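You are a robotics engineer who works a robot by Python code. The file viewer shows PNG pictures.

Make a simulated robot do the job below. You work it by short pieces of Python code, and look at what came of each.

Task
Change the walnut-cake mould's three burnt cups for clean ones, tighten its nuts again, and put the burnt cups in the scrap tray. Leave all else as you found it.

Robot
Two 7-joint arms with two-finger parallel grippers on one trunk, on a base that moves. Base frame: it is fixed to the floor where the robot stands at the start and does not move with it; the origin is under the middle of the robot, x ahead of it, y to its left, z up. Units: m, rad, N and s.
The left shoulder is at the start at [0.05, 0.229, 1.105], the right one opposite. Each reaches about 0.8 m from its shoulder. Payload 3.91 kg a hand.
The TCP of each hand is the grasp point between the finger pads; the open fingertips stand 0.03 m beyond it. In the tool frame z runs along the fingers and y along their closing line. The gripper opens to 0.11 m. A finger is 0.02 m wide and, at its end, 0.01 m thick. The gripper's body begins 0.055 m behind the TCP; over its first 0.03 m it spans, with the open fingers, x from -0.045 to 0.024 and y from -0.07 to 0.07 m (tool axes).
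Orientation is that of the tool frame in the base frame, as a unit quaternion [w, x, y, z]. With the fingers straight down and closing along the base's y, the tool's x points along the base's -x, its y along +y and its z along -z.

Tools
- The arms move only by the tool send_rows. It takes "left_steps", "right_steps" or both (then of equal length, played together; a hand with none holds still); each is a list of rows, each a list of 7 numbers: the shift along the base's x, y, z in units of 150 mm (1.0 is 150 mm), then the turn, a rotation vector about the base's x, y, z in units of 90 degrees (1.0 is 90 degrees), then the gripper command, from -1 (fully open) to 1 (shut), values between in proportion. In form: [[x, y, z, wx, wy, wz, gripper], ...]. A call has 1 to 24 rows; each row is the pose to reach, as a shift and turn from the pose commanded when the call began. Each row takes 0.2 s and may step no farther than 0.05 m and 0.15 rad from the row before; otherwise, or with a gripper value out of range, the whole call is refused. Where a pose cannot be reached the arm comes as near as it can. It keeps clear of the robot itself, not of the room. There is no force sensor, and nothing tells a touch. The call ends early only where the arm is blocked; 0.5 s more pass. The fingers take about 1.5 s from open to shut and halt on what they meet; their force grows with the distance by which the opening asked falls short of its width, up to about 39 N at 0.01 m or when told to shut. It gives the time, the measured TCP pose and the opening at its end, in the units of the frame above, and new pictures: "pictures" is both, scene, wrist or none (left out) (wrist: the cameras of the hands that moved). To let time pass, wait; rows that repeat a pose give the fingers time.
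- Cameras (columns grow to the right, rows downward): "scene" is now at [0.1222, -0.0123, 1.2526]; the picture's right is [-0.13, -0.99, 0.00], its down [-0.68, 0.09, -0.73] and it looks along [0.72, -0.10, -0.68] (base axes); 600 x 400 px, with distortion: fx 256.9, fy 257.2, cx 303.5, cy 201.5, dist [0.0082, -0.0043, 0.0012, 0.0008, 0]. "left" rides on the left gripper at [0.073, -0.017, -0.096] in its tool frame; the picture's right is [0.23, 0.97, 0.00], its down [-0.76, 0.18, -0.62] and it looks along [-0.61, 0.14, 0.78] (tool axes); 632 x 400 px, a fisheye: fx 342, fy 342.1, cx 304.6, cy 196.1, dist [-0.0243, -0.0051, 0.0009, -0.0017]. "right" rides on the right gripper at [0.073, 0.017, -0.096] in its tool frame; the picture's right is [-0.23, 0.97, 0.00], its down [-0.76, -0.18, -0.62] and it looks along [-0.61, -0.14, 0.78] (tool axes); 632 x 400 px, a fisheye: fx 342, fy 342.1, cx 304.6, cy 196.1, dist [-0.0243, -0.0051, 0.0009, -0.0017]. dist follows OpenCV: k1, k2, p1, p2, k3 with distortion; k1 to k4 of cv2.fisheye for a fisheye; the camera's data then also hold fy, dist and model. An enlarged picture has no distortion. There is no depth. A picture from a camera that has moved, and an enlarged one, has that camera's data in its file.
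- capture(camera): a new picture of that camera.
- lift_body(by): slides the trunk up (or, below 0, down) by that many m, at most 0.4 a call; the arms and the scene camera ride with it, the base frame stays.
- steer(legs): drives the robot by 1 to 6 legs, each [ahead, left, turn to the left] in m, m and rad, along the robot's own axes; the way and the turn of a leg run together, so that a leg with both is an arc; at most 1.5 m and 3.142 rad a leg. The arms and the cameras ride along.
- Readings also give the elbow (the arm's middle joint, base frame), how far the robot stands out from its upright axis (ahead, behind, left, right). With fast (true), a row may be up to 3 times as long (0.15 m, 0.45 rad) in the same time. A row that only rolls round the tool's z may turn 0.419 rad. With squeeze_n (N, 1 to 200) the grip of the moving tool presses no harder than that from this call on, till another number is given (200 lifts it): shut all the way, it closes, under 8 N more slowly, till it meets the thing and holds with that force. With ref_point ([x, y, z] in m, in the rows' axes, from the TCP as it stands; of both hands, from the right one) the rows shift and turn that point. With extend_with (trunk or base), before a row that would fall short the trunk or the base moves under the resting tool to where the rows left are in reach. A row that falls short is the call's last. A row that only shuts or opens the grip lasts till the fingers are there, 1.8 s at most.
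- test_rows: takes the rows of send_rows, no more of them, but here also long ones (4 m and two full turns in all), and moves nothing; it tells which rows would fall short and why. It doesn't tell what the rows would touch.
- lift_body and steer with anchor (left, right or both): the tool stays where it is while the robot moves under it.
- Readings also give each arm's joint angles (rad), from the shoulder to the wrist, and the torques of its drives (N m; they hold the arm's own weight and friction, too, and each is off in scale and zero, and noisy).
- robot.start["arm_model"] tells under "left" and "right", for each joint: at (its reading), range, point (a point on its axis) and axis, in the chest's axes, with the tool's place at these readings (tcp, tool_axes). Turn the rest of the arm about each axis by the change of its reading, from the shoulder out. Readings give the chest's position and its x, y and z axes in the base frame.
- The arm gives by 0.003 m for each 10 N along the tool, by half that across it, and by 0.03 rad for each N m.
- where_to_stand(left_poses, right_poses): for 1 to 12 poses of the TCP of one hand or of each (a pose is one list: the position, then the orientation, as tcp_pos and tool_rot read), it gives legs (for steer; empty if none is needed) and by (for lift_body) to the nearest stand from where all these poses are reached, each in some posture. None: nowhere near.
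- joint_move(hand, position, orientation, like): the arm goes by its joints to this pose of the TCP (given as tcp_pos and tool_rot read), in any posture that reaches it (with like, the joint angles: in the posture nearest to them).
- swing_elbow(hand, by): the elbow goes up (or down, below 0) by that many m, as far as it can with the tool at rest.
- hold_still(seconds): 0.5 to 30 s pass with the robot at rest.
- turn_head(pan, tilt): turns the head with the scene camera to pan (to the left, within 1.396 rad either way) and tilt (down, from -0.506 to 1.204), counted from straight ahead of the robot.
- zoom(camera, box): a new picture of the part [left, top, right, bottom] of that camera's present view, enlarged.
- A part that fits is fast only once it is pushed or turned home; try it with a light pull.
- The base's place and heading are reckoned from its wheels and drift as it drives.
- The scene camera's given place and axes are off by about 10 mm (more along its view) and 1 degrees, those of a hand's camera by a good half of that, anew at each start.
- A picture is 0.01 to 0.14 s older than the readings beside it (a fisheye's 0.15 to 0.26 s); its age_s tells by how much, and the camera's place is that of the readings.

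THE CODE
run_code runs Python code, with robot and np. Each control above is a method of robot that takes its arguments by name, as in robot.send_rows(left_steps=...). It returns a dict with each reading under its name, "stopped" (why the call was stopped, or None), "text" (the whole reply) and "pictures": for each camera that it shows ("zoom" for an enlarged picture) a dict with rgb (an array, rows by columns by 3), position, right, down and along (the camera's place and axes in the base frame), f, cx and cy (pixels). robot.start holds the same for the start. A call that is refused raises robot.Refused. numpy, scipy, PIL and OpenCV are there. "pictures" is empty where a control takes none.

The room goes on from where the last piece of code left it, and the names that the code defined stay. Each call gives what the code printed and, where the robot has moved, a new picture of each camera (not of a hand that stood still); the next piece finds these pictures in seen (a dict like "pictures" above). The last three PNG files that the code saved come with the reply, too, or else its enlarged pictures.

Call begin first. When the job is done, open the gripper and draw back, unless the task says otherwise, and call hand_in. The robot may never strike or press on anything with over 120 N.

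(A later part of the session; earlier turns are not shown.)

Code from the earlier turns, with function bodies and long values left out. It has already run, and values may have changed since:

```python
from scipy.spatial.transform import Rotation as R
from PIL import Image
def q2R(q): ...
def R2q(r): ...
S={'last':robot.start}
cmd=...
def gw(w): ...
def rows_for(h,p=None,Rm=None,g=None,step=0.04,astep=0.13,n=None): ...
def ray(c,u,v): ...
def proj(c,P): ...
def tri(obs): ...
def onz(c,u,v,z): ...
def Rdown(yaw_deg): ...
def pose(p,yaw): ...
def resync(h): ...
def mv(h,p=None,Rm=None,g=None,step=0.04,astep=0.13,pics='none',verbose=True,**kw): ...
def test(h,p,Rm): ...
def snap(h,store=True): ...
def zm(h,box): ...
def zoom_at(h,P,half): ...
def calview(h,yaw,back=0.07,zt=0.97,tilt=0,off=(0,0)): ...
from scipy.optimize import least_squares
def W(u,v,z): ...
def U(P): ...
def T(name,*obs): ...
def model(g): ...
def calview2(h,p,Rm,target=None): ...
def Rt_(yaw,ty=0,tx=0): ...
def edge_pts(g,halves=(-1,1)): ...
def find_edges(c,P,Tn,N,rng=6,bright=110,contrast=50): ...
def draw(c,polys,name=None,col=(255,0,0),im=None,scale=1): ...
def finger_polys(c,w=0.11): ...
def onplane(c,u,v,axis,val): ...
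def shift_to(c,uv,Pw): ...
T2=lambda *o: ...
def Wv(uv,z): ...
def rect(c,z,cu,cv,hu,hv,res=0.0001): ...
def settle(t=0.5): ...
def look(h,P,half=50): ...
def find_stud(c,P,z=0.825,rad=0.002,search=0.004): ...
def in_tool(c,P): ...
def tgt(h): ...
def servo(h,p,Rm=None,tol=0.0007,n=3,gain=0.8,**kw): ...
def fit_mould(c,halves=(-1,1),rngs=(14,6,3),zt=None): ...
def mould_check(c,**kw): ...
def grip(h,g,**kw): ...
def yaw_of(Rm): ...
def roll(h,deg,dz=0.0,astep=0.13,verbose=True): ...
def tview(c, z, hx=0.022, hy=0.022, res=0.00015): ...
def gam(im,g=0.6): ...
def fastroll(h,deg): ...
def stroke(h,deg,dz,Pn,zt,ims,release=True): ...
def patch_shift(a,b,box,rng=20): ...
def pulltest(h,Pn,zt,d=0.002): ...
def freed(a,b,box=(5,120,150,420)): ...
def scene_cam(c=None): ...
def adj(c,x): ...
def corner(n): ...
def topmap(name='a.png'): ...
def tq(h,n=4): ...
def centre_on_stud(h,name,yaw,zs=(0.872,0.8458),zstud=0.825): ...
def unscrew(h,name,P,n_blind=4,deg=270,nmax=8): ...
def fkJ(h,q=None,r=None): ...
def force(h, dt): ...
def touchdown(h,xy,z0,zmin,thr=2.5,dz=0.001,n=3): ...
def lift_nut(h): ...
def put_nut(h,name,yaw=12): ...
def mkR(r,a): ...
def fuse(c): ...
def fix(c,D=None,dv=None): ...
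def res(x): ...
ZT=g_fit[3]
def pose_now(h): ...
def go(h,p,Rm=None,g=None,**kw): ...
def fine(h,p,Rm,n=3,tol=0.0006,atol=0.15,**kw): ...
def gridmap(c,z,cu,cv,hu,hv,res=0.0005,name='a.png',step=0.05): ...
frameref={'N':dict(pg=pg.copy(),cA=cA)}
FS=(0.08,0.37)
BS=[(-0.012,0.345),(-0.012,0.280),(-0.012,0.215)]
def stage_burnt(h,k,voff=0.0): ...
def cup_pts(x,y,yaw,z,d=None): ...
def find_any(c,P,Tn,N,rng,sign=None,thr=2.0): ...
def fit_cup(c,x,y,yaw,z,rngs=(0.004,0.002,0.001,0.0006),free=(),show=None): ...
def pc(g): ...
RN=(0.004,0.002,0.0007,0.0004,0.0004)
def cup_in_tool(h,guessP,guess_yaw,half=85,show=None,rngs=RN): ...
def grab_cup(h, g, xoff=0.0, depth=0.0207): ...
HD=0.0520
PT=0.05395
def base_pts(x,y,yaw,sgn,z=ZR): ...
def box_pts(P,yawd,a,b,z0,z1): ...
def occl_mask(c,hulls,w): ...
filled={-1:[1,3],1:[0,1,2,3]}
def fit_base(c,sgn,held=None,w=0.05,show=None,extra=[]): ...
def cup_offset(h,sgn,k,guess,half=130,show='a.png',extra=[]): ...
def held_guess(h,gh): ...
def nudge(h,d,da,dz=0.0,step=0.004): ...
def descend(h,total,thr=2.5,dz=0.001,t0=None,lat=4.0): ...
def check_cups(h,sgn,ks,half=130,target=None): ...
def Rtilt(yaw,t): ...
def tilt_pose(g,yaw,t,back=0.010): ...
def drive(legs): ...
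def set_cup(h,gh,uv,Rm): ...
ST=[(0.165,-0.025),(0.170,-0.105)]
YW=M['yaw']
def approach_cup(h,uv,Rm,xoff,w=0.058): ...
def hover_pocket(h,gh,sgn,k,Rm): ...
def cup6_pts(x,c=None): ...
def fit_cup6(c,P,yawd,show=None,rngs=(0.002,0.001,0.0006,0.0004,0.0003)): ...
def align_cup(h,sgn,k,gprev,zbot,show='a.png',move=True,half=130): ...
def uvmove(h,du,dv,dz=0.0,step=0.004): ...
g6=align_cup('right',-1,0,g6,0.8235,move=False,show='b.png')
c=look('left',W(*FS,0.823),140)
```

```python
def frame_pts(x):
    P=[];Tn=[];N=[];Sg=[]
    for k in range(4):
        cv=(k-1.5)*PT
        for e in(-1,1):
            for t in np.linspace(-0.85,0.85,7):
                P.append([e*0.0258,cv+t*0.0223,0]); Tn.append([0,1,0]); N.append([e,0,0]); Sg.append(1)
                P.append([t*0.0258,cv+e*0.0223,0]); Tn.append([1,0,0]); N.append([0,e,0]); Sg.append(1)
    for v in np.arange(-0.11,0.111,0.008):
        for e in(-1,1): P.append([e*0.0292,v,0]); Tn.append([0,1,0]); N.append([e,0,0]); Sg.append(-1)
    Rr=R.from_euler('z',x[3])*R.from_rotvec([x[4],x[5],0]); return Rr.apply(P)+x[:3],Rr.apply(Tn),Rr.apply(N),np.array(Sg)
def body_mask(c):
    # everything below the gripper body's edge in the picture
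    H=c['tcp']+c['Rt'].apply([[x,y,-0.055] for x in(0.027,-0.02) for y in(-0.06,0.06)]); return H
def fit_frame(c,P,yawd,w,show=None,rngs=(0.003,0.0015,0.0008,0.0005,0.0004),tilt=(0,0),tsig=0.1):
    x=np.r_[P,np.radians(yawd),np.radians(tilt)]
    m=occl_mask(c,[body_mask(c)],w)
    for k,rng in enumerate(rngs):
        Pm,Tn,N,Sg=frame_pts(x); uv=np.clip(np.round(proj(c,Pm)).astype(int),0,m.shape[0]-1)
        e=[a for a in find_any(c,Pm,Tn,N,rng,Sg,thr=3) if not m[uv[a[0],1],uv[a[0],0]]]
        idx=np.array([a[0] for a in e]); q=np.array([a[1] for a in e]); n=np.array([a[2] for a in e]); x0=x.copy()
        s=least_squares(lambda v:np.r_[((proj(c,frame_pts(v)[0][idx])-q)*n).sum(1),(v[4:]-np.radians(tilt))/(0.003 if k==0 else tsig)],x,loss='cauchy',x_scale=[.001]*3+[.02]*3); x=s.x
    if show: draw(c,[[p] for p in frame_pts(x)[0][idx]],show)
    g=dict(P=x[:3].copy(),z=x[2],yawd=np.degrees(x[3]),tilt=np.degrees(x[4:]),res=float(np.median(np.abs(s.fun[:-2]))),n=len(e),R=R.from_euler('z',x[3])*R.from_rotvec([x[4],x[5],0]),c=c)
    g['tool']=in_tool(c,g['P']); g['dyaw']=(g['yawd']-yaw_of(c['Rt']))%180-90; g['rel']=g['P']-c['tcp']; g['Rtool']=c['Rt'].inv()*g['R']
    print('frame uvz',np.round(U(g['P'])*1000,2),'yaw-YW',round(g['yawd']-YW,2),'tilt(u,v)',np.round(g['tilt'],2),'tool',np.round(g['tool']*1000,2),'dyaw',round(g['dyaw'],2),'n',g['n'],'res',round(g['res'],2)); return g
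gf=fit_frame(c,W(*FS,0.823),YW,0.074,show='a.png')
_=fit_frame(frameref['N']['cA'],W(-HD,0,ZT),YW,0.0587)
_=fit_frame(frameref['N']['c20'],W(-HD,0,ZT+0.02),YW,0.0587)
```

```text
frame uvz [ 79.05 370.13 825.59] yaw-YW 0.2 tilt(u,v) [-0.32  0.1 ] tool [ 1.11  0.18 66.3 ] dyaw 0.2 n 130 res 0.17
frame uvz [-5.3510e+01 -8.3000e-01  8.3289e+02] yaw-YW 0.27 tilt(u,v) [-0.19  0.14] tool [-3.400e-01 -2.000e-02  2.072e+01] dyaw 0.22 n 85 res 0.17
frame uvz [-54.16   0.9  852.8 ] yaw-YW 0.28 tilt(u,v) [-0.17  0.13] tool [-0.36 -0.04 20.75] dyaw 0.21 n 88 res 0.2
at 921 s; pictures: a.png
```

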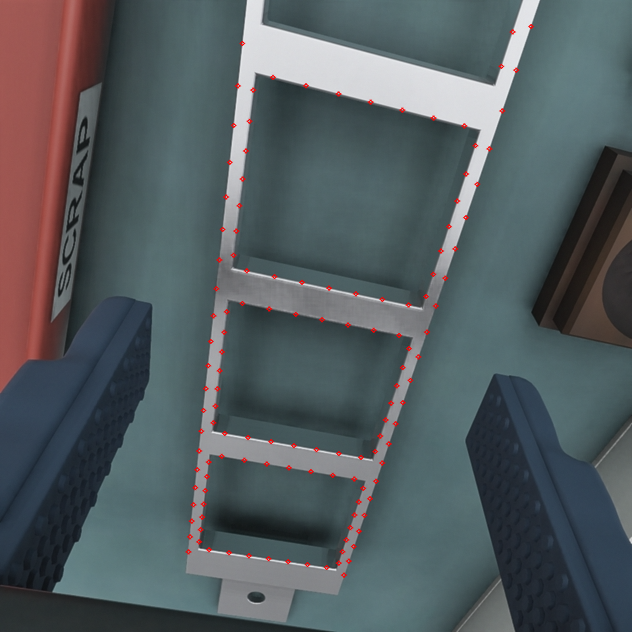

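```python
def grab_frame(h,gf,depth=0.0205):
    want=gf['c']['Rt'].apply([0,0,depth]); p=cmd[h]['p']+(gf['rel']-want)
    mv(h,[p[0],p[1],p[2]+0.016],step=0.01,verbose=False); settle()
    g=fit_frame(look(h,gf['P'],140),gf['P'],gf['yawd'],0.074)
    p=cmd[h]['p']+(g['rel']-g['c']['Rt'].apply([0,0,depth])); t0=tq(h,4)
    mv(h,p,step=0.005,verbose=False); settle(); print('F',np.round(force(h,tq(h,3)-t0),1))
    g=fit_frame(look(h,gf['P'],140),gf['P'],gf['yawd'],0.074)
    grip(h,1.0); return g,t0
g,t0=grab_frame('left',gf)
mv('left',cmd['left']['p']+[0,0,0.005],step=0.002,verbose=False)
mv('left',cmd['left']['p']+[0,0,0.08],step=0.012,verbose=False); settle()
gfh=fit_frame(look('left',g['P']+[0,0,0.085],140),g['P']+[0,0,0.085],g['yawd'],0.0587)
go('left',W(0.0,0.18,0.93),step=0.025)
go('left',W(-HD,0,0.93),step=0.025)
c=fine('left',W(-HD,0,0.885),Rt_(YW+90),step=0.008,n=2)
c=look('left',held_guess('left',gfh),140)
gf2=fit_frame(c,held_guess('left',gfh),YW,0.0587,show='a.png')
```

```text
frame uvz [ 79.4  370.92 824.55] yaw-YW 0.13 tilt(u,v) [-0.19  0.12] tool [-0.5   0.68 36.51] dyaw 0.2 n 113 res 0.19
F [ 0.  -0.1 -0.1]
frame uvz [ 79.13 369.82 825.02] yaw-YW 0.14 tilt(u,v) [-0.18  0.03] tool [-0.43 -0.15 20.23] dyaw 0.21 n 96 res 0.22
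grip left w 0.0588 pos [0.6069, 0.3212, 0.8451] 
frame uvz [ 78.76 370.04 909.32] yaw-YW 0.21 tilt(u,v) [-0.19  0.05] tool [-0.4  -0.   20.23] dyaw 0.22 n 84 res 0.16
left t 932.6 pos [0.5687, 0.1201, 0.9311] err mm [ 0.9 -0.5  2.1] aerr deg [-0.1 -0.  -0.1] w 0.0588 j7 -0.262
left t 934.6 pos [0.5532, -0.0663, 0.9302] err mm [-1.  -0.   1.2] aerr deg [-0.1 -0.  -0.1] w 0.0588 j7 0.051
fine left 2 err [ 0.6 -0.7 -1.5] [-0.03 -0.    0.03] bias [-1.1  0.5 -2.6] [ 0.1  -0.01  0.07]
frame uvz [-5.1480e+01 -4.1000e-01  8.6332e+02] yaw-YW 0.25 tilt(u,v) [-0.11  0.04] tool [-0.43 -0.05 20.21] dyaw 0.21 n 84 res 0.19
at 939 s; pictures: scene, left, a.png
```

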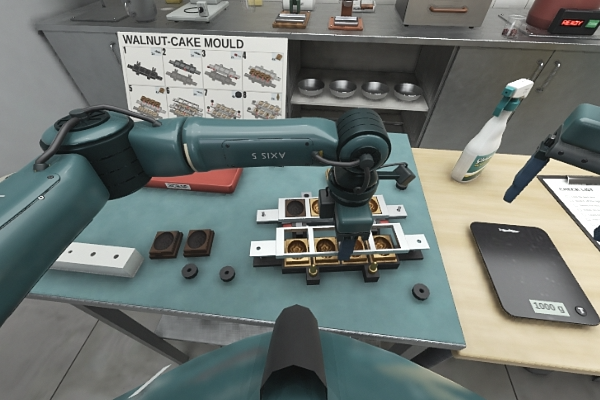

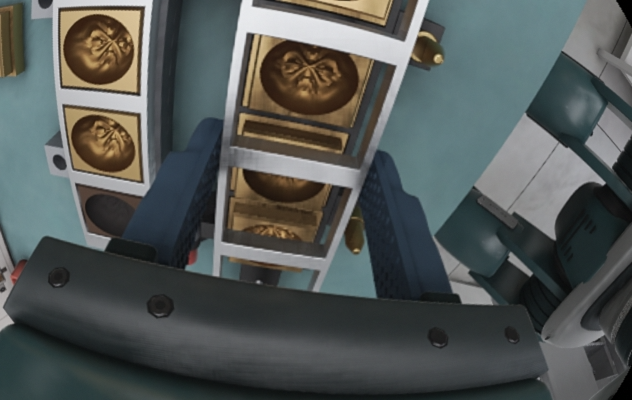

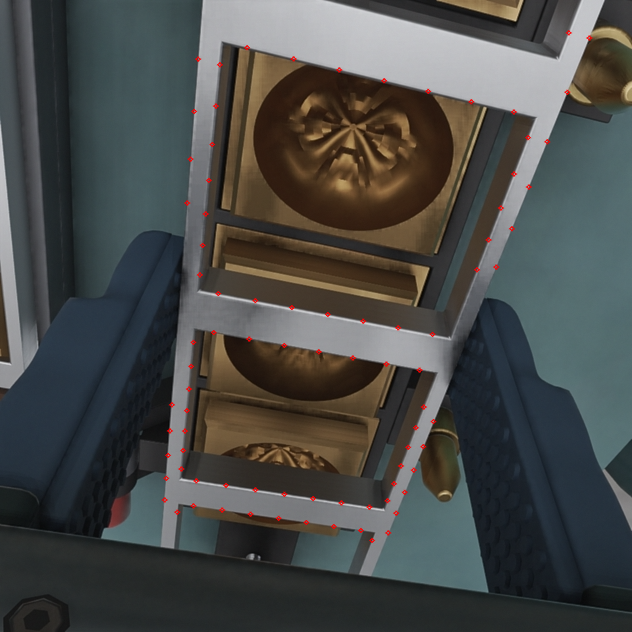

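```python
def cup_vs_frame(c,gfr,sgn,k):
    Pq=W(sgn*HD,(k-1.5)*PT,ZT); g=fit_cup(c,Pq[0],Pq[1],YW,ZT,rngs=(0.003,0.002,0.0007,0.0004,0.0004),free=('z',))
    d=gfr['R'].inv().apply(g['P']-gfr['P'])-[0,(k-1.5)*PT,0]
    print('cup',k,'in frame',np.round(d*1000,2),'dyaw',round(g['yawd']-gfr['yawd'],2),'n',g['n'],'res',round(g['res'],2)); return d,g['yawd']-gfr['yawd']
for nm,dz in(('cA',0),('c20',0.02)):
    cc=frameref['N'][nm]; gq=fit_frame(cc,W(-HD,0,ZT+dz),YW,0.0587); cup_vs_frame(cc,gq,-1,1)
uvmove('left',-0.001,0,0.8525-gf2['z'])
c=look('left',held_guess('left',gfh),140); gf2=fit_frame(c,held_guess('left',gfh),YW,0.0587); cup_vs_frame(c,gf2,-1,1)
go('right',W(-HD-0.01,-0.27,0.96),Rt_(0),g=gw(0.11))
```

```text
frame uvz [-5.3510e+01 -8.3000e-01  8.3289e+02] yaw-YW 0.27 tilt(u,v) [-0.19  0.14] tool [-3.400e-01 -2.000e-02  2.072e+01] dyaw 0.22 n 85 res 0.17
cup 1 in frame [0.66 0.21 0.35] dyaw -0.03 n 88 res 0.13
frame uvz [-54.16   0.9  852.8 ] yaw-YW 0.28 tilt(u,v) [-0.17  0.13] tool [-0.36 -0.04 20.75] dyaw 0.21 n 88 res 0.2
cup 1 in frame [  0.95  -0.38 -19.6 ] dyaw 0.0 n 74 res 0.16
frame uvz [-5.3860e+01 -5.4000e-01  8.5319e+02] yaw-YW 0.21 tilt(u,v) [-0.09  0.05] tool [-0.44 -0.05 20.2 ] dyaw 0.21 n 84 res 0.18
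cup 1 in frame [  1.17  -0.52 -20.63] dyaw -0.12 n 72 res 0.12
right t 941.5 pos [0.6028, -0.3356, 0.9591] err mm [-0.6 -1.9 -1.6] aerr deg [ 0.5 -0.   0.3] w 0.11 j7 -2.272
at 941 s; pictures: scene, right, left, 1576_zoom.png
```

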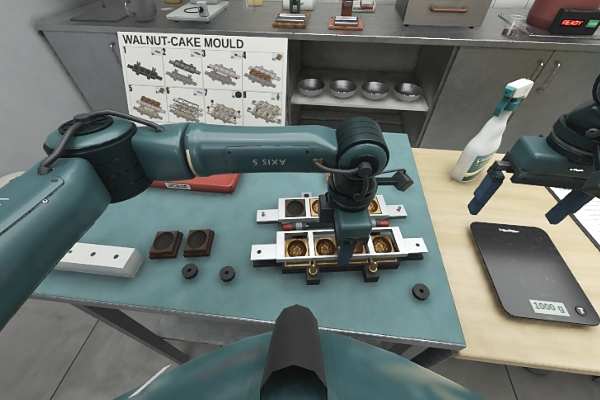

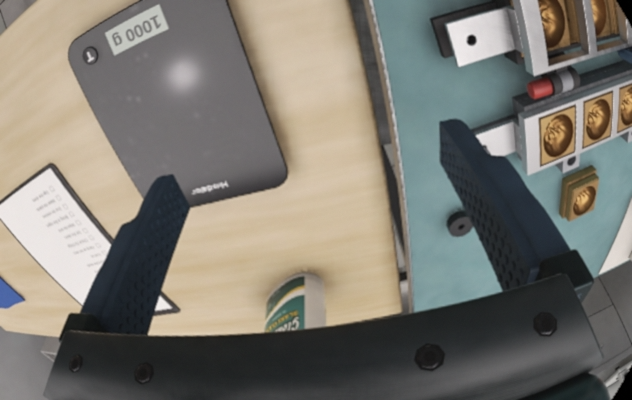

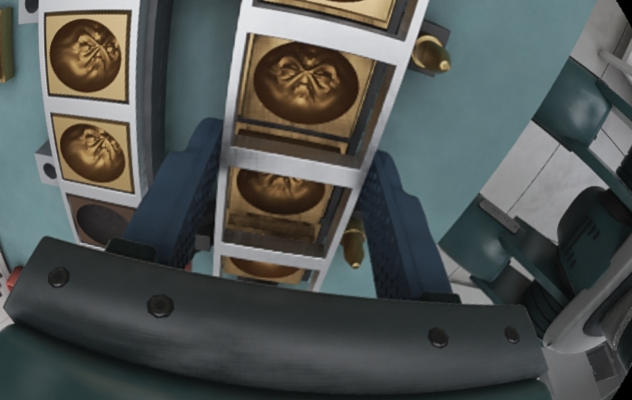

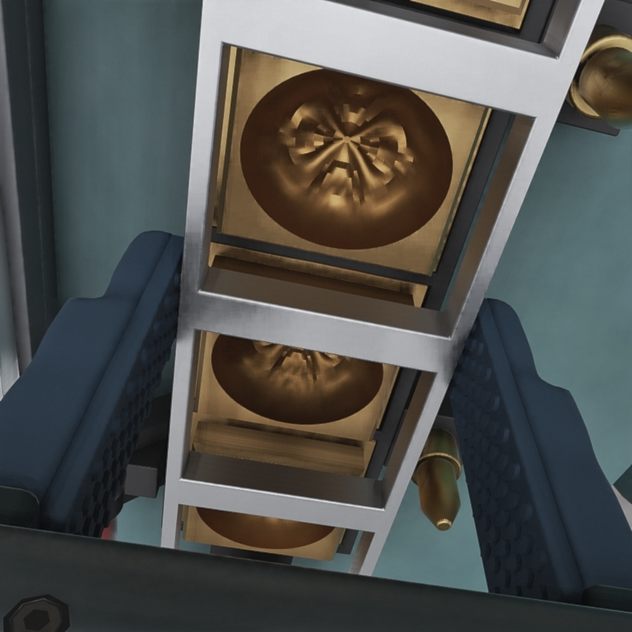

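```python
uvmove('left',0.0012,-0.0007,-0.003)
c=look('left',held_guess('left',gfh),140); gf2=fit_frame(c,held_guess('left',gfh),YW,0.0587); cup_vs_frame(c,gf2,-1,1)
s_,F,t0=descend('left',0.008,thr=2.5)
c=look('left',held_guess('left',gfh),140); gf2=fit_frame(c,held_guess('left',gfh),YW,0.0587); cup_vs_frame(c,gf2,-1,1)
a=look('right',W(-HD,-0.1515,0.82),40); b=zm('scene',[240,225,300,275])
Image.fromarray(gam(a['rgb'],0.8)).save('a.png'); Image.fromarray(b['rgb']).save('b.png')
```

```text
frame uvz [-5.2430e+01 -6.1000e-01  8.4969e+02] yaw-YW 0.22 tilt(u,v) [-0.07  0.09] tool [-0.43 -0.04 20.21] dyaw 0.21 n 84 res 0.2
cup 1 in frame [  0.42  -0.42 -17.36] dyaw -0.1 n 76 res 0.16
descend [(1.0, [0.0, 0.1, -0.1]), (2.0, [0.1, -0.0, -0.2]), (3.0, [0.0, 0.0, 0.0]), (4.0, [0.1, 0.0, 0.1]), (5.0, [-0.0, 0.1, 0.3]), (6.0, [-0.5, -2.2, 0.2]), (7.0, [0.0, -0.2, 0.3]), (8.0, [0.1, -0.1, -0.0])]
frame uvz [-5.1980e+01 -8.2000e-01  8.4321e+02] yaw-YW 0.24 tilt(u,v) [-0.04  0.1 ] tool [-0.41 -0.05 20.17] dyaw 0.21 n 83 res 0.19
cup 1 in frame [-0.66 -0.56 -9.97] dyaw -0.11 n 76 res 0.14
at 956 s; pictures: scene, left, a.png, b.png
```

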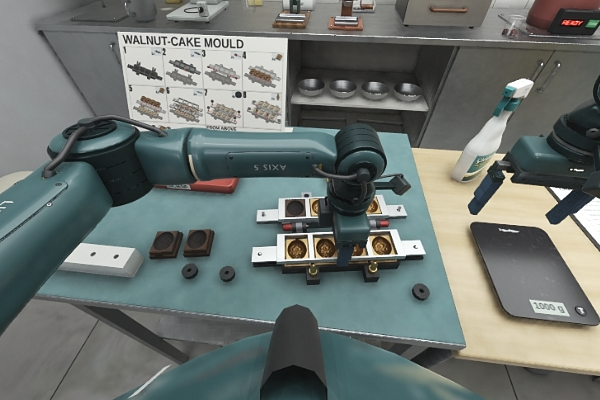

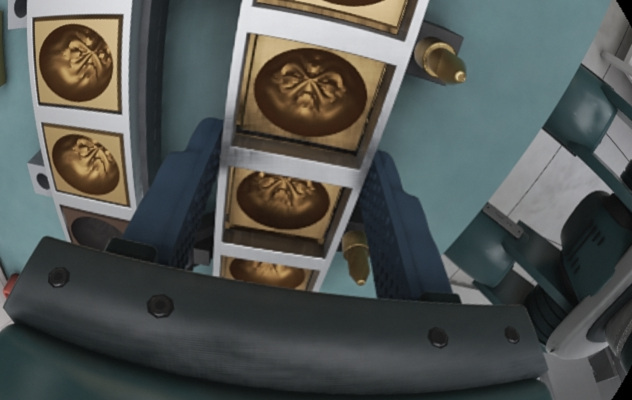

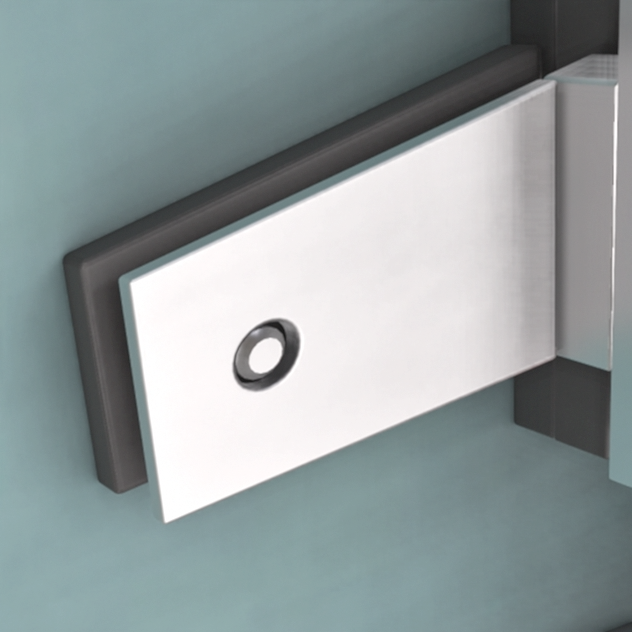

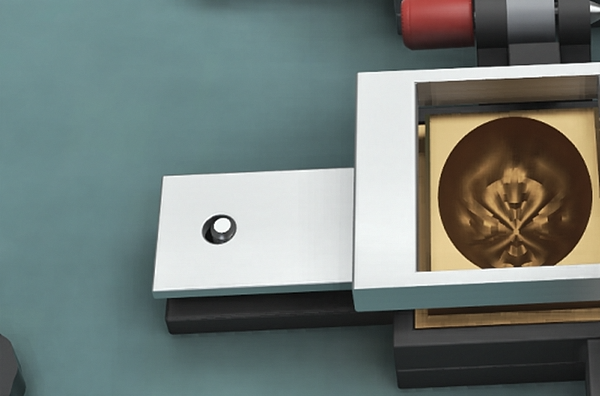

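```python
uvmove('left',0,-0.0006,-0.001)
s_,F,t0=descend('left',0.013,thr=5,t0=t0,lat=6)
c=look('left',held_guess('left',gfh),140); gf2=fit_frame(c,held_guess('left',gfh),YW,0.0587); cup_vs_frame(c,gf2,-1,1); cup_vs_frame(c,gf2,-1,2)
a=look('right',W(-HD,-0.1515,0.82),40); b=zm('scene',[240,225,300,275])
Image.fromarray(gam(a['rgb'],0.8)).save('a.png'); Image.fromarray(b['rgb']).save('b.png')
```

```text
descend [(1.0, [-0.1, -0.0, -0.1]), (2.0, [-0.1, -0.0, 0.2]), (3.0, [-0.1, 0.0, 0.4]), (4.0, [-0.1, -0.0, 0.2]), (5.0, [0.1, 0.0, -0.0]), (6.0, [0.1, 0.1, 0.3]), (7.0, [0.2, 0.1, -0.0]), (8.0, [0.1, -0.0, -0.1]), (9.0, [0.8, -0.5, 0.4]), (10.0, [-1.2, 0.3, 4.4]), (11.0, [-0.3, 0.1, 4.5]), (12.0, [-0.5, 0.9, 8.5])]
frame uvz [-53.96  -1.34 831.67] yaw-YW 0.19 tilt(u,v) [-0.24  0.13] tool [-0.44 -0.06 20.21] dyaw 0.19 n 85 res 0.2
cup 1 in frame [-0.01  0.66  0.34] dyaw -0.08 n 88 res 0.09
cup 2 in frame [ 0.25 -0.31  0.61] dyaw -0.04 n 88 res 0.06
at 973 s; pictures: scene, left, a.png, b.png
```

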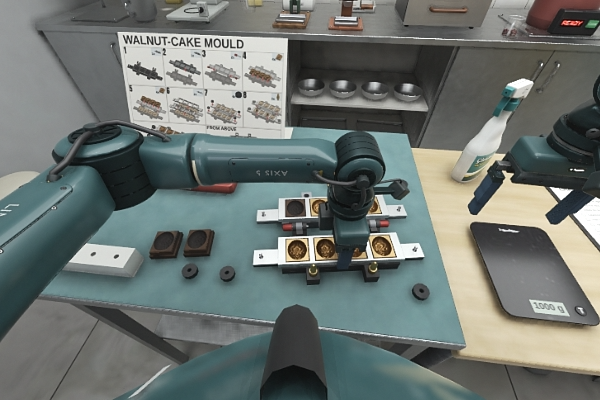

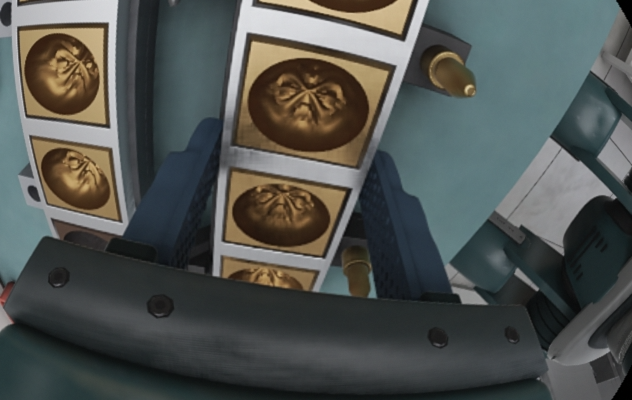

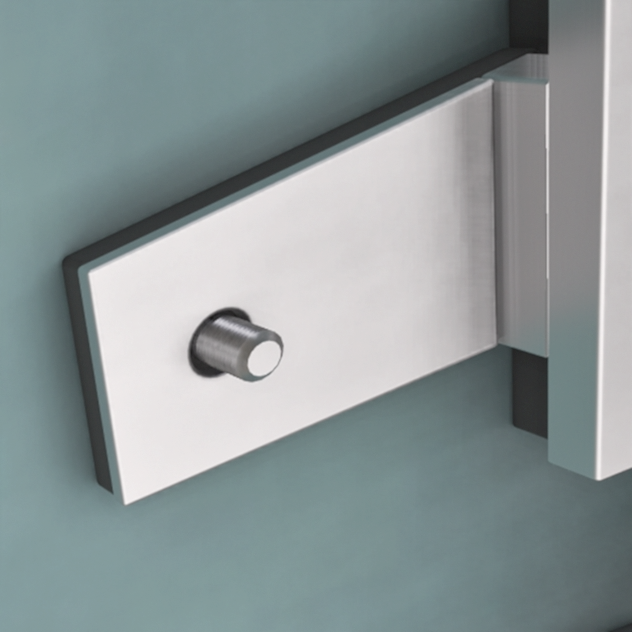

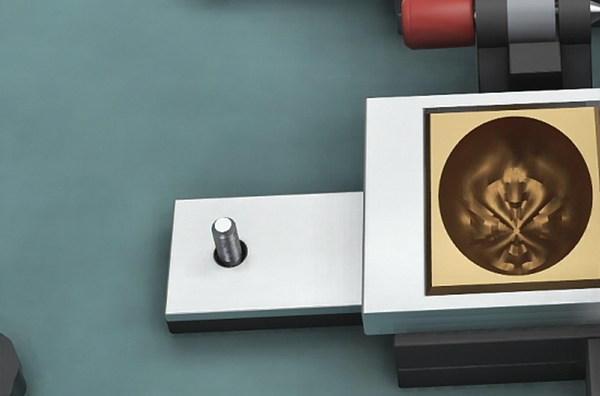

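```python
mv('left',cmd['left']['p']+[0,0,0.002],verbose=False); grip('left',gw(0.072))
mv('left',cmd['left']['p']+[0,0,0.06],step=0.01,verbose=False)
go('left',W(0.0,0.0,0.95),g=gw(0.09)); settle()
c=look('left',W(0,0.02,ZT),150); f=mould_check(c)
go('left',W(HD,0.0,0.92),g=gw(0.072))
c=fine('left',W(HD-0.001,0,0.885),Rt_(YW+90),step=0.012,n=2)
c=look('left',W(HD,0,ZT),140); gf=fit_frame(c,W(HD,0,ZT),YW,0.072,show='a.png')
cup_vs_frame(c,gf,1,1); cup_vs_frame(c,gf,1,2)
```

```text
grip left w 0.0727 pos [0.5556, -0.0686, 0.8515] 
left t 976.6 pos [0.605, -0.0565, 0.9489] err mm [-0.7  0.1  1.5] aerr deg [ 0.2  0.4 -0.3] w 0.0896 j7 -0.133
mould shift mm [-0.4 -0.5] dyaw 0.38 n 119 res 0.53
left t 977.9 pos [0.6577, -0.0481, 0.918] err mm [ 1.2 -2.2  0.6] aerr deg [ 0.3  0.5 -0.3] w 0.0717 j7 -0.323
fine left 2 err [0.7 1.4 1.2] [-0.16 -0.02 -0.03] bias [ 0.5  2.3 -0.6] [ 0.01 -0.12  0.02]
frame uvz [ 5.1860e+01 -3.9000e-01  8.3275e+02] yaw-YW 0.06 tilt(u,v) [-0.31  0.11] tool [ 1.48  0.11 53.41] dyaw 0.08 n 128 res 0.22
cup 1 in frame [-0.05  0.09  0.34] dyaw -0.02 n 88 res 0.04
cup 2 in frame [-0.   -0.24  0.62] dyaw 0.01 n 88 res 0.04
at 981 s; pictures: scene, left, a.png
```

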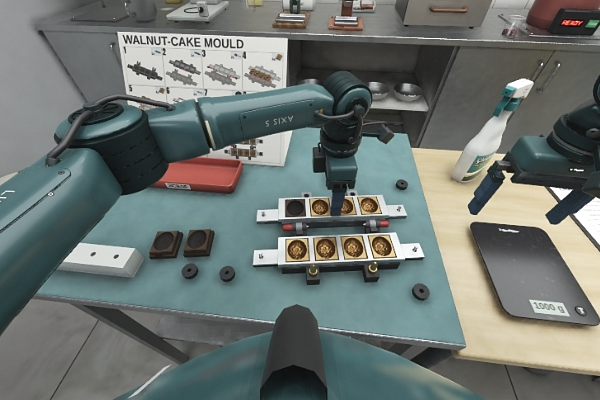

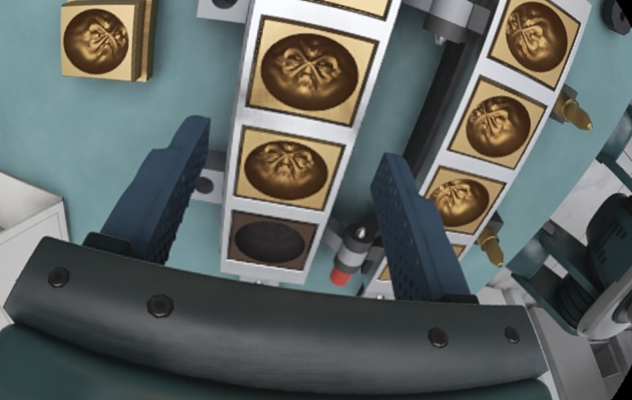

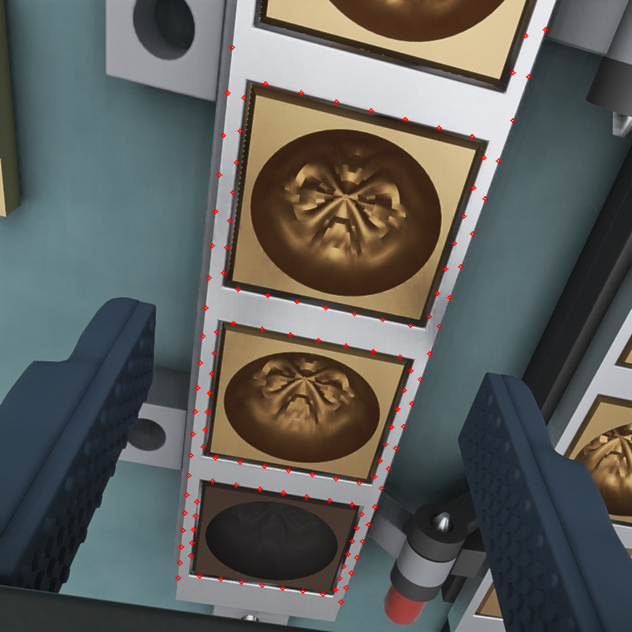

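```python
g,t0=grab_frame('left',gf)
frameref['F']=dict(p=cmd['left']['p'].copy(),R=cmd['left']['R'])
p=cmd['left']['p'].copy()
for dz in(0.001,0.002,0.004,0.007,0.011,0.015):
    mv('left',p+[0,0,dz],step=0.002,verbose=False); F=force('left',tq('left',3)-t0); print(dz,np.round(F,1))
    assert F[2]>-6
mv('left',p+[0,0,0.02],step=0.003,verbose=False); settle()
c=look('left',W(HD,0,ZT+0.02),140); gfh=fit_frame(c,W(HD,0,ZT+0.02),YW,0.0587); cup_vs_frame(c,gfh,1,1)
```

```text
frame uvz [ 5.1480e+01 -7.3000e-01  8.3265e+02] yaw-YW 0.04 tilt(u,v) [-0.19  0.06] tool [ 0.35  0.29 35.86] dyaw 0.06 n 112 res 0.23
F [-0.   0.1  0.1]
frame uvz [ 5.1900e+01 -1.9000e-01  8.3211e+02] yaw-YW 0.13 tilt(u,v) [-0.18  0.1 ] tool [-0.23  0.35 21.09] dyaw 0.05 n 97 res 0.22
grip left w 0.0586 pos [0.6573, -0.0469, 0.8537] 
0.001 [-0.   0.2 -2. ]
0.002 [-0.1  0.1 -1.4]
0.004 [-0.1  0.1 -1.7]
0.007 [-0.1  0.2 -1.8]
0.011 [ 0.1  0.  -2.3]
0.015 [ 0.   0.2 -1.6]
frame uvz [5.2400e+01 3.5000e-01 8.5369e+02] yaw-YW 0.08 tilt(u,v) [-0.14  0.08] tool [-0.42 -0.05 21.05] dyaw 0.14 n 86 res 0.22
cup 1 in frame [ -0.8   -0.11 -19.99] dyaw -0.09 n 71 res 0.08
at 998 s; pictures: scene, left, 1712_zoom.png, 1723_zoom.png, 1752_zoom.png
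```

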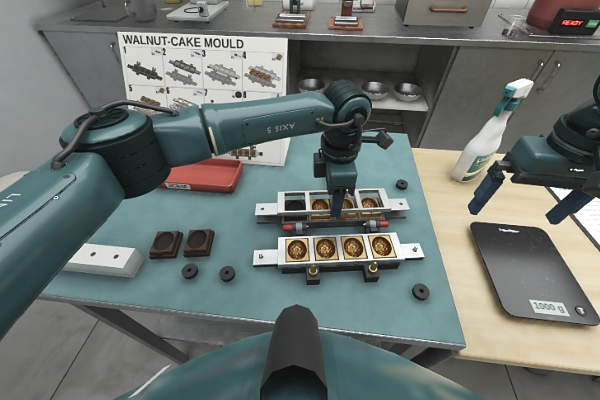

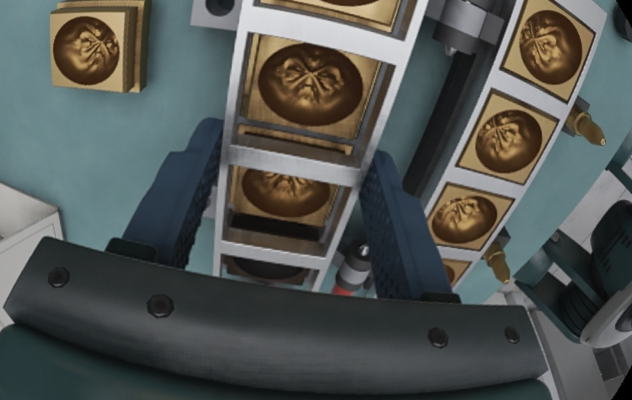

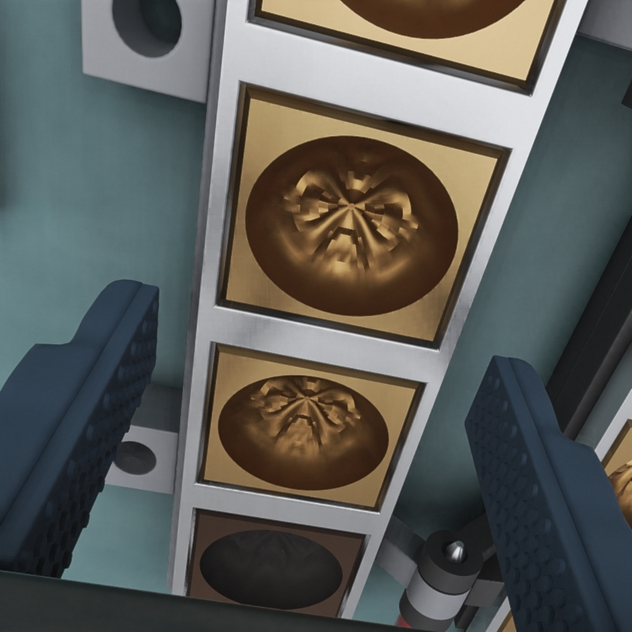

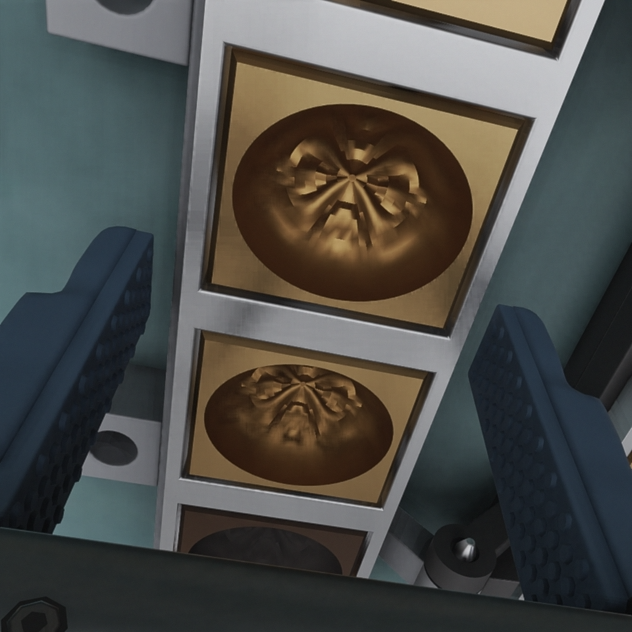

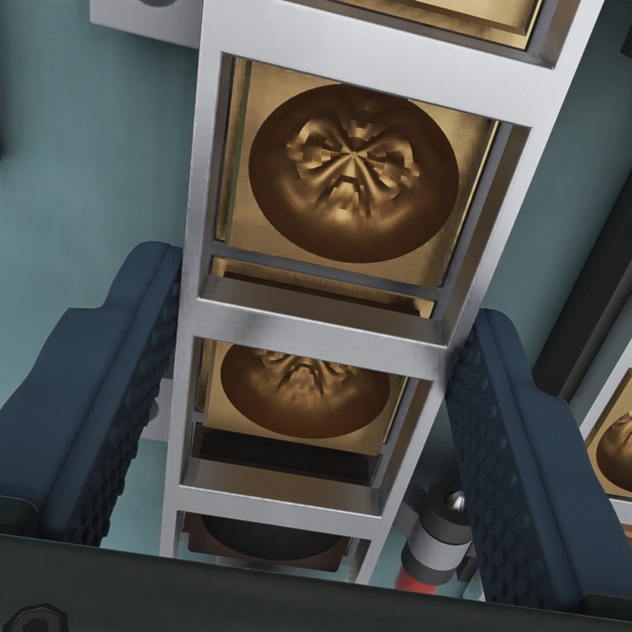

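```python
mv('left',p+[0,0,0.075],step=0.01,verbose=False)
go('left',W(0.06,0.18,0.93),step=0.025)
go('left',W(*FS,0.92),step=0.025)
go('left',W(*FS,0.87),step=0.012)
z,F=touchdown('left',W(*FS,0)[:2],0.849,0.839,thr=3.0)
go('left',W(*FS,z+0.0007),verbose=False); grip('left',gw(0.072))
go('left',W(*FS,0.94),step=0.015)
go('left',W(HD,0.098,0.93),g=gw(0.056))
c=fine('left',W(HD,0.098,0.876),Rt_(YW+90),step=0.012,n=2)
c=look('left',W(HD,0.085,0.83),100)
Image.fromarray(gridmap(c,0.832,HD-0.01,0.081,0.05,0.04,0.00015,None,0.01)).save('a.png')
print(U(c['tcp'])); gb=fit_cup(c,*W(HD,1.5*PT,0)[:2],YW,ZT,rngs=RN); pc(gb)
```

```text
left t 1001.8 pos [0.6289, 0.1343, 0.9326] err mm [0.3 0.6 3.2] aerr deg [ 0.2  0.2 -0.1] w 0.0586 j7 -0.449
left t 1003.8 pos [0.6107, 0.3227, 0.9216] err mm [ 1.8 -1.   2.2] aerr deg [ 0.2  0.2 -0.1] w 0.0586 j7 -0.878
left t 1005.1 pos [0.6078, 0.3233, 0.8718] err mm [-1.1 -0.4  2.4] aerr deg [ 0.2  0.2 -0.1] w 0.0586 j7 -0.885
touchdown [(848.0, [0.0, 0.0, 0.1]), (847.0, [0.0, 0.0, 0.2]), (846.0, [-0.0, -0.0, 0.1]), (845.0, [0.2, -0.4, -0.2]), (844.0, [0.2, -0.6, 0.9]), (843.0, [0.5, -0.1, 1.5]), (842.0, [0.1, 0.3, 4.2])]
grip left w 0.0728 pos [0.6103, 0.3246, 0.8451] 
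left t 1021.1 pos [0.6092, 0.3215, 0.9401] err mm [ 0.3 -2.2  0.7] aerr deg [-0.2  0.1 -0.1] w 0.0728 j7 -0.876
left t 1023.0 pos [0.6406, 0.0516, 0.9319] err mm [ 2.8 -0.2  2.5] aerr deg [-0.   0.1  0.1] w 0.0556 j7 -0.339
fine left 2 err [-0.1 -0.5  1.6] [ 0.42 -0.04  0.09] bias [-0.3  0.5 -1.3] [ 0.19 -0.06  0.03]
[0.05182635 0.09755312 0.87758754]
cup [640.1  32.2 832.1] uv [51.1 80.5] yaw 12.04 n 70 res 0.79 {'ea': 21.73, 'eb': 18.28, 'ta': 23.57, 'tb': 20.11}
at 1027 s; pictures: scene, left, a.png
```

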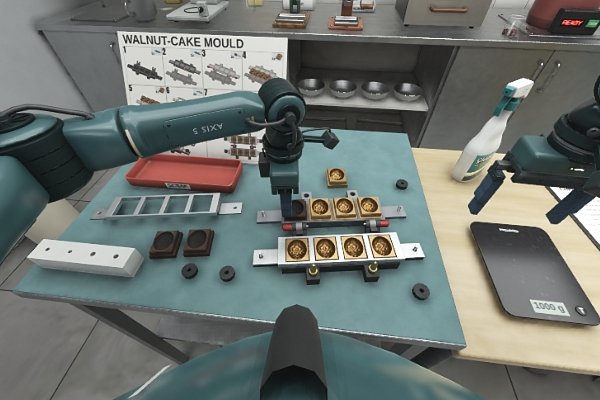

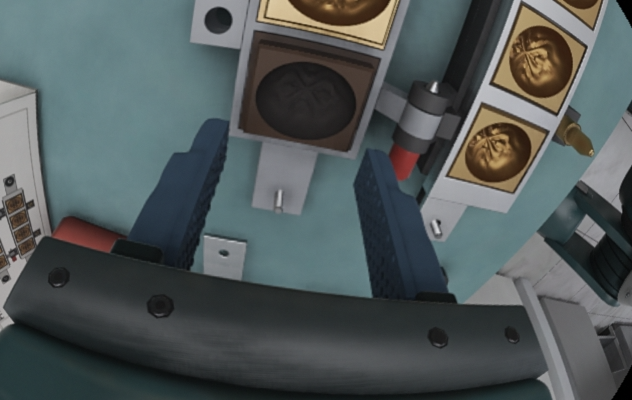

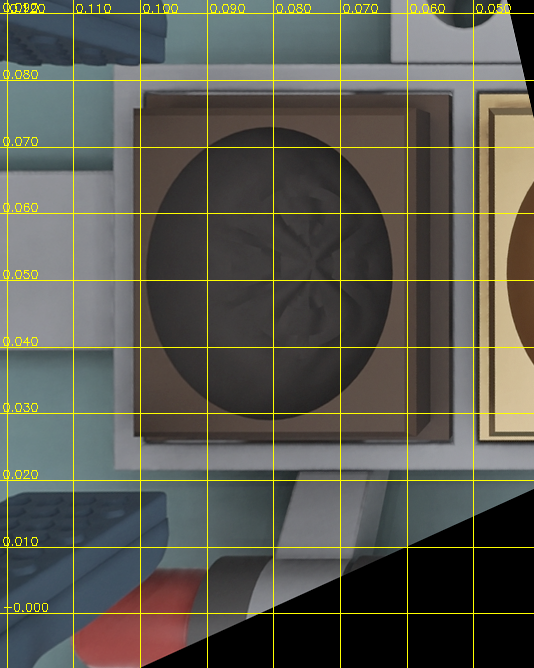

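```python
xy=W(HD-0.0006,0.0935,0)[:2]
z,F=touchdown('left',xy,0.866,0.856,thr=1.5,dz=0.002)
assert F[2]<1.5
z,F=touchdown('left',xy,0.854,0.847,thr=2.0)
print(z,F,U(pose_now('left')['tcp']))
zg=z+0.0013
go('left',[xy[0],xy[1],zg]); t0=tq('left',5)
grip('left',1.0); print(np.round(force('left',tq('left',3)-t0),1))
for dz in(0.001,0.003,0.006,0.012):
    go('left',[xy[0],xy[1],zg+dz],step=0.003,verbose=False); F=force('left',tq('left',3)-t0); print(dz,np.round(F,1),S['last']['left_width'])
c=look('left',W(HD,0.085,0.84),100); Image.fromarray(gam(c['rgb'],0.7)).save('a.png')
```

```text
touchdown [(864.0, [0.1, 0.1, 0.1]), (862.0, [0.1, 0.0, -0.1]), (860.0, [0.1, -0.1, 0.0]), (858.0, [0.1, -0.0, -0.0]), (856.0, [0.1, -0.1, -0.0])]
touchdown [(853.0, [-0.0, 0.1, 0.0]), (852.0, [-0.0, 0.1, 0.2]), (851.0, [0.1, 0.1, 1.4]), (850.0, [0.1, 0.2, 2.9])]
0.85 [0.09996494 0.19020993 2.89021456] [0.05159541 0.09354518 0.85190594]
left t 1045.9 pos [0.6375, 0.0455, 0.8523] err mm [ 0.2 -0.   2.3] aerr deg [0.2 0.2 0. ] w 0.0556 j7 -0.34
grip left w 0.0492 pos [0.6373, 0.0455, 0.8523] 
[ 0.1 -0.  -0.5]
0.001 [ 0.1  0.1 -1.7] 0.0492
0.003 [ 0.1  0.  -1.4] 0.0492
0.006 [ 0.1 -0.  -1.7] 0.0492
0.012 [ 0.1  0.1 -1.3] 0.0492
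at 1056 s; pictures: scene, left, a.png
```

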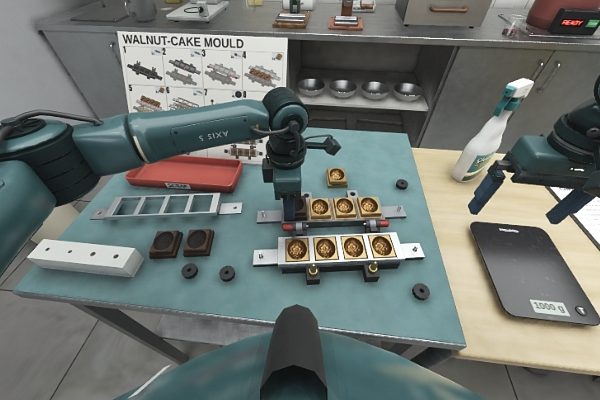

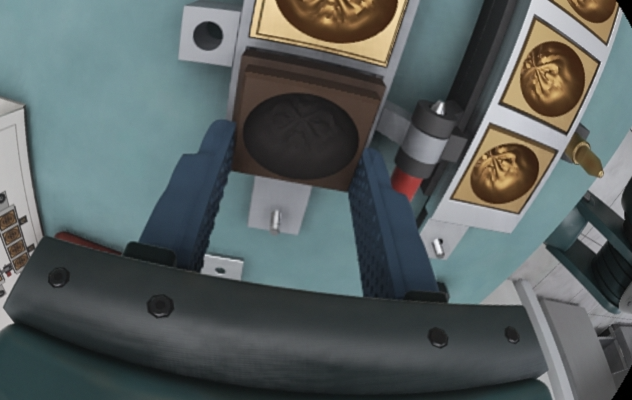

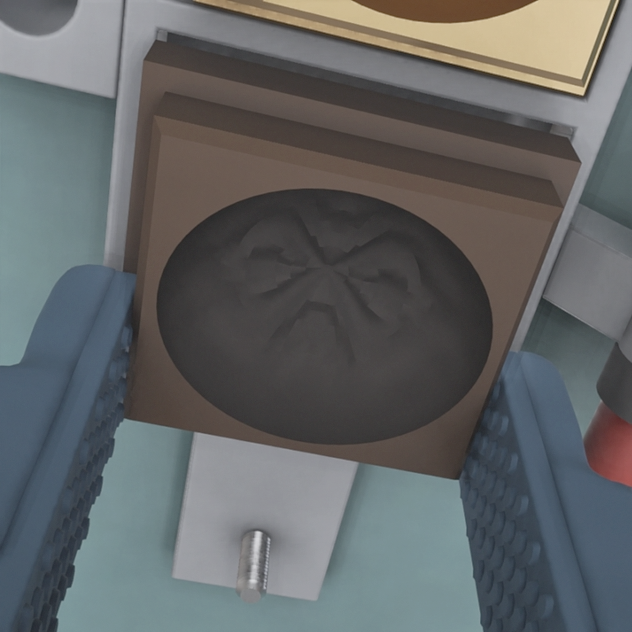

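```python
BS[2]=(-0.012,0.22); filled[1]=[0,1,2]
stage_burnt('left',2,voff=0.0125)
go('left',W(-0.03,0.30,1.0),Rt_(60))
go('left',[0.45,0.34,1.04],Rt_(20))
go('right',W(0.05,-0.15,0.96),Rt_(-50),g=gw(0.058))
g=approach_cup('right',ST[0],Rt_(YW-90),-0.0125)
gh=grab_cup('right',g,xoff=-0.0125)
```

```text
left t 1059.5 pos [0.5473, 0.169, 0.9268] err mm [0.8 0.6 3.1] aerr deg [0.1 0.1 0. ] w 0.0492 j7 -0.326
touchdown [(848.0, [0.0, 0.0, -0.1]), (847.0, [0.0, 0.0, 0.0]), (846.0, [-0.1, 0.1, 0.9]), (845.0, [-0.0, 0.0, 0.2]), (844.0, [0.0, 0.0, -0.0]), (843.0, [0.1, -0.1, 0.4]), (842.0, [0.1, 0.0, 0.2]), (841.0, [0.1, 0.2, 2.9])]
grip left w 0.0584 pos [0.5471, 0.1684, 0.843] 
left t 1077.4 pos [0.5488, 0.167, 0.9251] err mm [ 2.3 -1.4  1.4] aerr deg [0.2 0.  0. ] w 0.0584 j7 -0.321
left t 1079.1 pos [0.5157, 0.2323, 1.001] err mm [0.8 1.6 2.3] aerr deg [ 0.1 -0.2 -0. ] w 0.0584 j7 -1.171
left t 1080.7 pos [0.449, 0.3405, 1.0415] err mm [-0.7 -0.   2.8] aerr deg [-0.1  0.1 -0.1] w 0.0584 j7 -2.178
right t 1082.6 pos [0.6854, -0.1922, 0.9601] err mm [-2.8  1.  -0.6] aerr deg [-0.  -0.5  0. ] w 0.0584 j7 -1.218
right t 1084.1 pos [0.771, -0.0345, 0.9008] err mm [-1.2  0.3  0.1] aerr deg [-0.  -0.3 -0.1] w 0.0584 j7 -0.89
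cup [773.6 -48.4 822.5] uv [165.1 -26. ] yaw 11.94 | tool [-14.7   -1.08  77.37] dyaw -0.26 n 88 res 0.09
fine right 2 err [ 0.   0.9 -1. ] [ 0.08  0.   -0.27] bias [1.6 0.9 0.5] [-0.03  0.44 -0.15]
cup [773.3 -48.4 822. ] uv [164.7 -25.9] yaw 11.87 | tool [-13.28  -0.48  39.02] dyaw 0.21 n 88 res 0.09
F [-0.1 -0.   0.1]
cup [773.2 -47.8 823.2] uv [164.8 -25.4] yaw 11.88 | tool [-12.12   0.36  21.11] dyaw 0.21 n 88 res 0.08
grip right w 0.0494 pos [0.7702, -0.0352, 0.8446] 
cup [772.7 -47.2 856. ] uv [164.4 -24.6] yaw 11.91 | tool [-12.16  -0.18  21.24] dyaw 0.28 n 88 res 0.08
at 1096 s; pictures: scene, right, left, a.png
```

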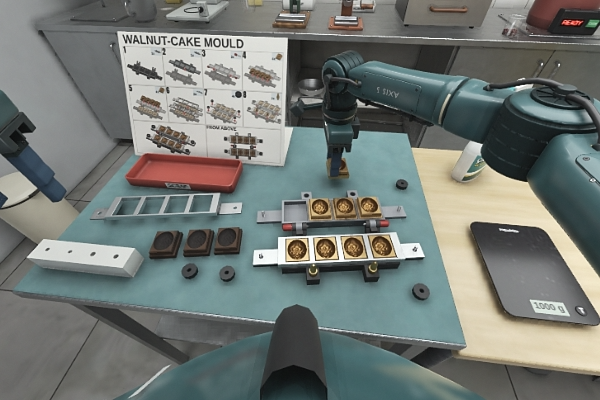

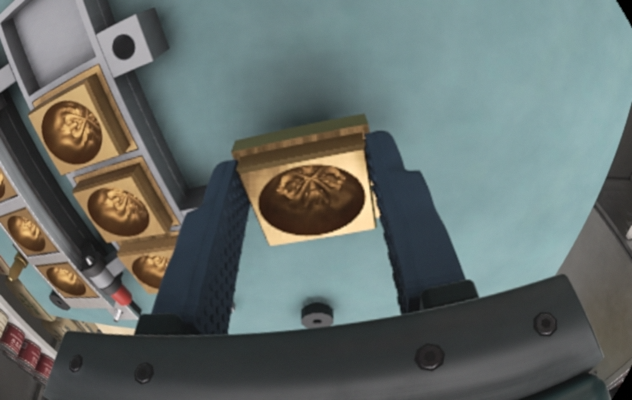

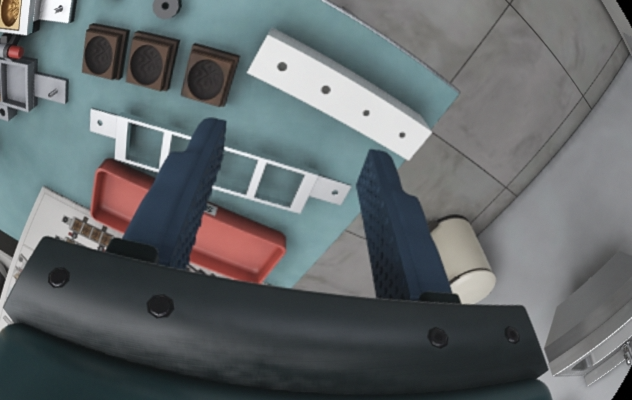

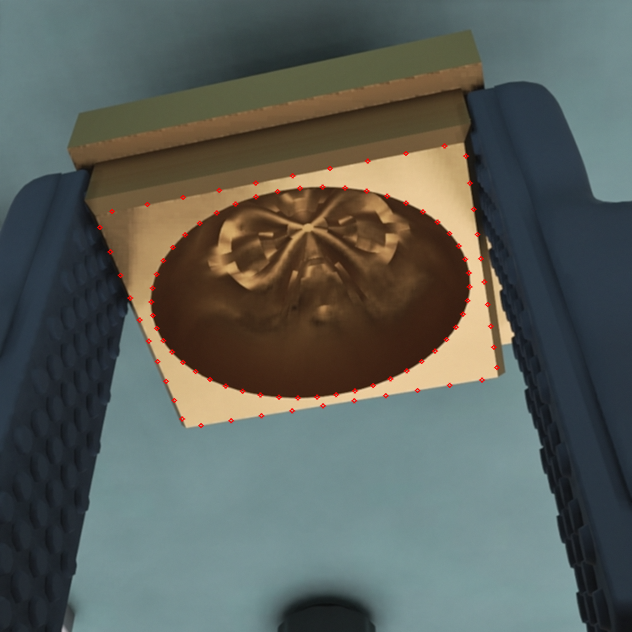

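```python
p=tgt('right'); go('right',[p[0],p[1],0.905],step=0.008,verbose=False)
Rm=R.from_euler('z',-gh['dyaw'],degrees=True)*Rt_(YW-90)
Pp=W(HD,1.5*PT,0)-Rm.apply([gh['tool'][0],gh['tool'][1],0])
go('right',[Pp[0],Pp[1],0.905],Rm,step=0.012)
fine('right',[Pp[0],Pp[1],0.882],Rm,step=0.006,n=2)
g6=align_cup('right',1,3,gh,0.836,move=False)
```

```text
right t 1100.7 pos [0.6381, 0.0451, 0.9056] err mm [-2.1 -0.6  0.1] aerr deg [ 0.1 -0.6  0.2] w 0.0494 j7 -0.374
fine right 0 err [ 0.1  0.2 -0.4] [ 0.12 -0.01  0.11] bias [1.6 0.9 0.5] [-0.03  0.44 -0.15]
cup6 uvz [ 52.19  81.19 860.38] yaw-YW 0.16 tilt(u,v) [ 0.1  -0.01] tool [-12.1   -0.19  21.21] n 83 res 0.14
base shift [ 0.06 -0.45] dyaw 0.05 n [29, 21, 9] res [0.63, 1.12, 0.42]
  bottom z 838.4 to pocket uv [-0.3  -0.71] rot [-0.1  -0.01 -0.11]
at 1102 s; pictures: scene, right, a.png
```

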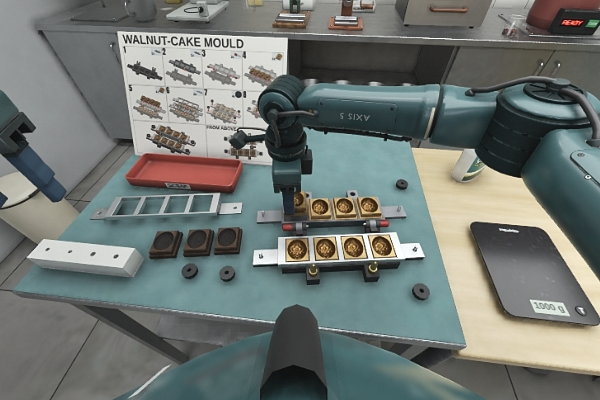

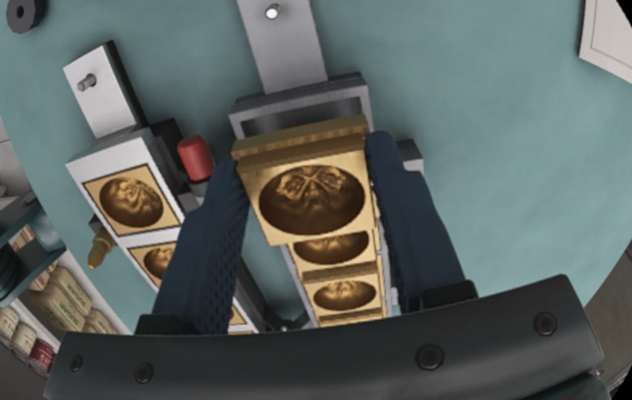

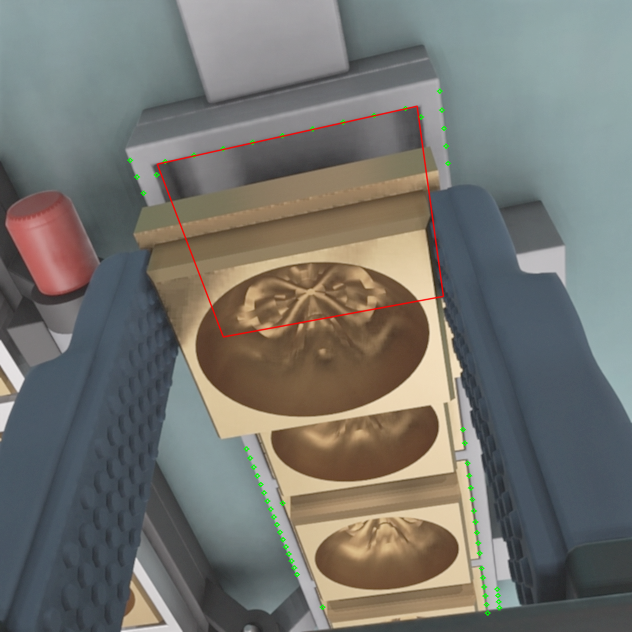

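```python
uvmove('right',-0.0002,-0.0006,-0.015)
g6=align_cup('right',1,3,g6,0.8235,move=False)
```

```text
cup6 uvz [ 52.06  81.07 845.54] yaw-YW 0.13 tilt(u,v) [ 0.2  -0.02] tool [-12.06  -0.19  21.19] n 85 res 0.13
base shift [-0.31 -0.61] dyaw 0.0 n [27, 14, 9] res [0.44, 1.49, 0.12]
  bottom z 823.5 to pocket uv [-0.51 -0.75] rot [-0.2  -0.02 -0.12]
at 1104 s; pictures: scene, right, a.png
```

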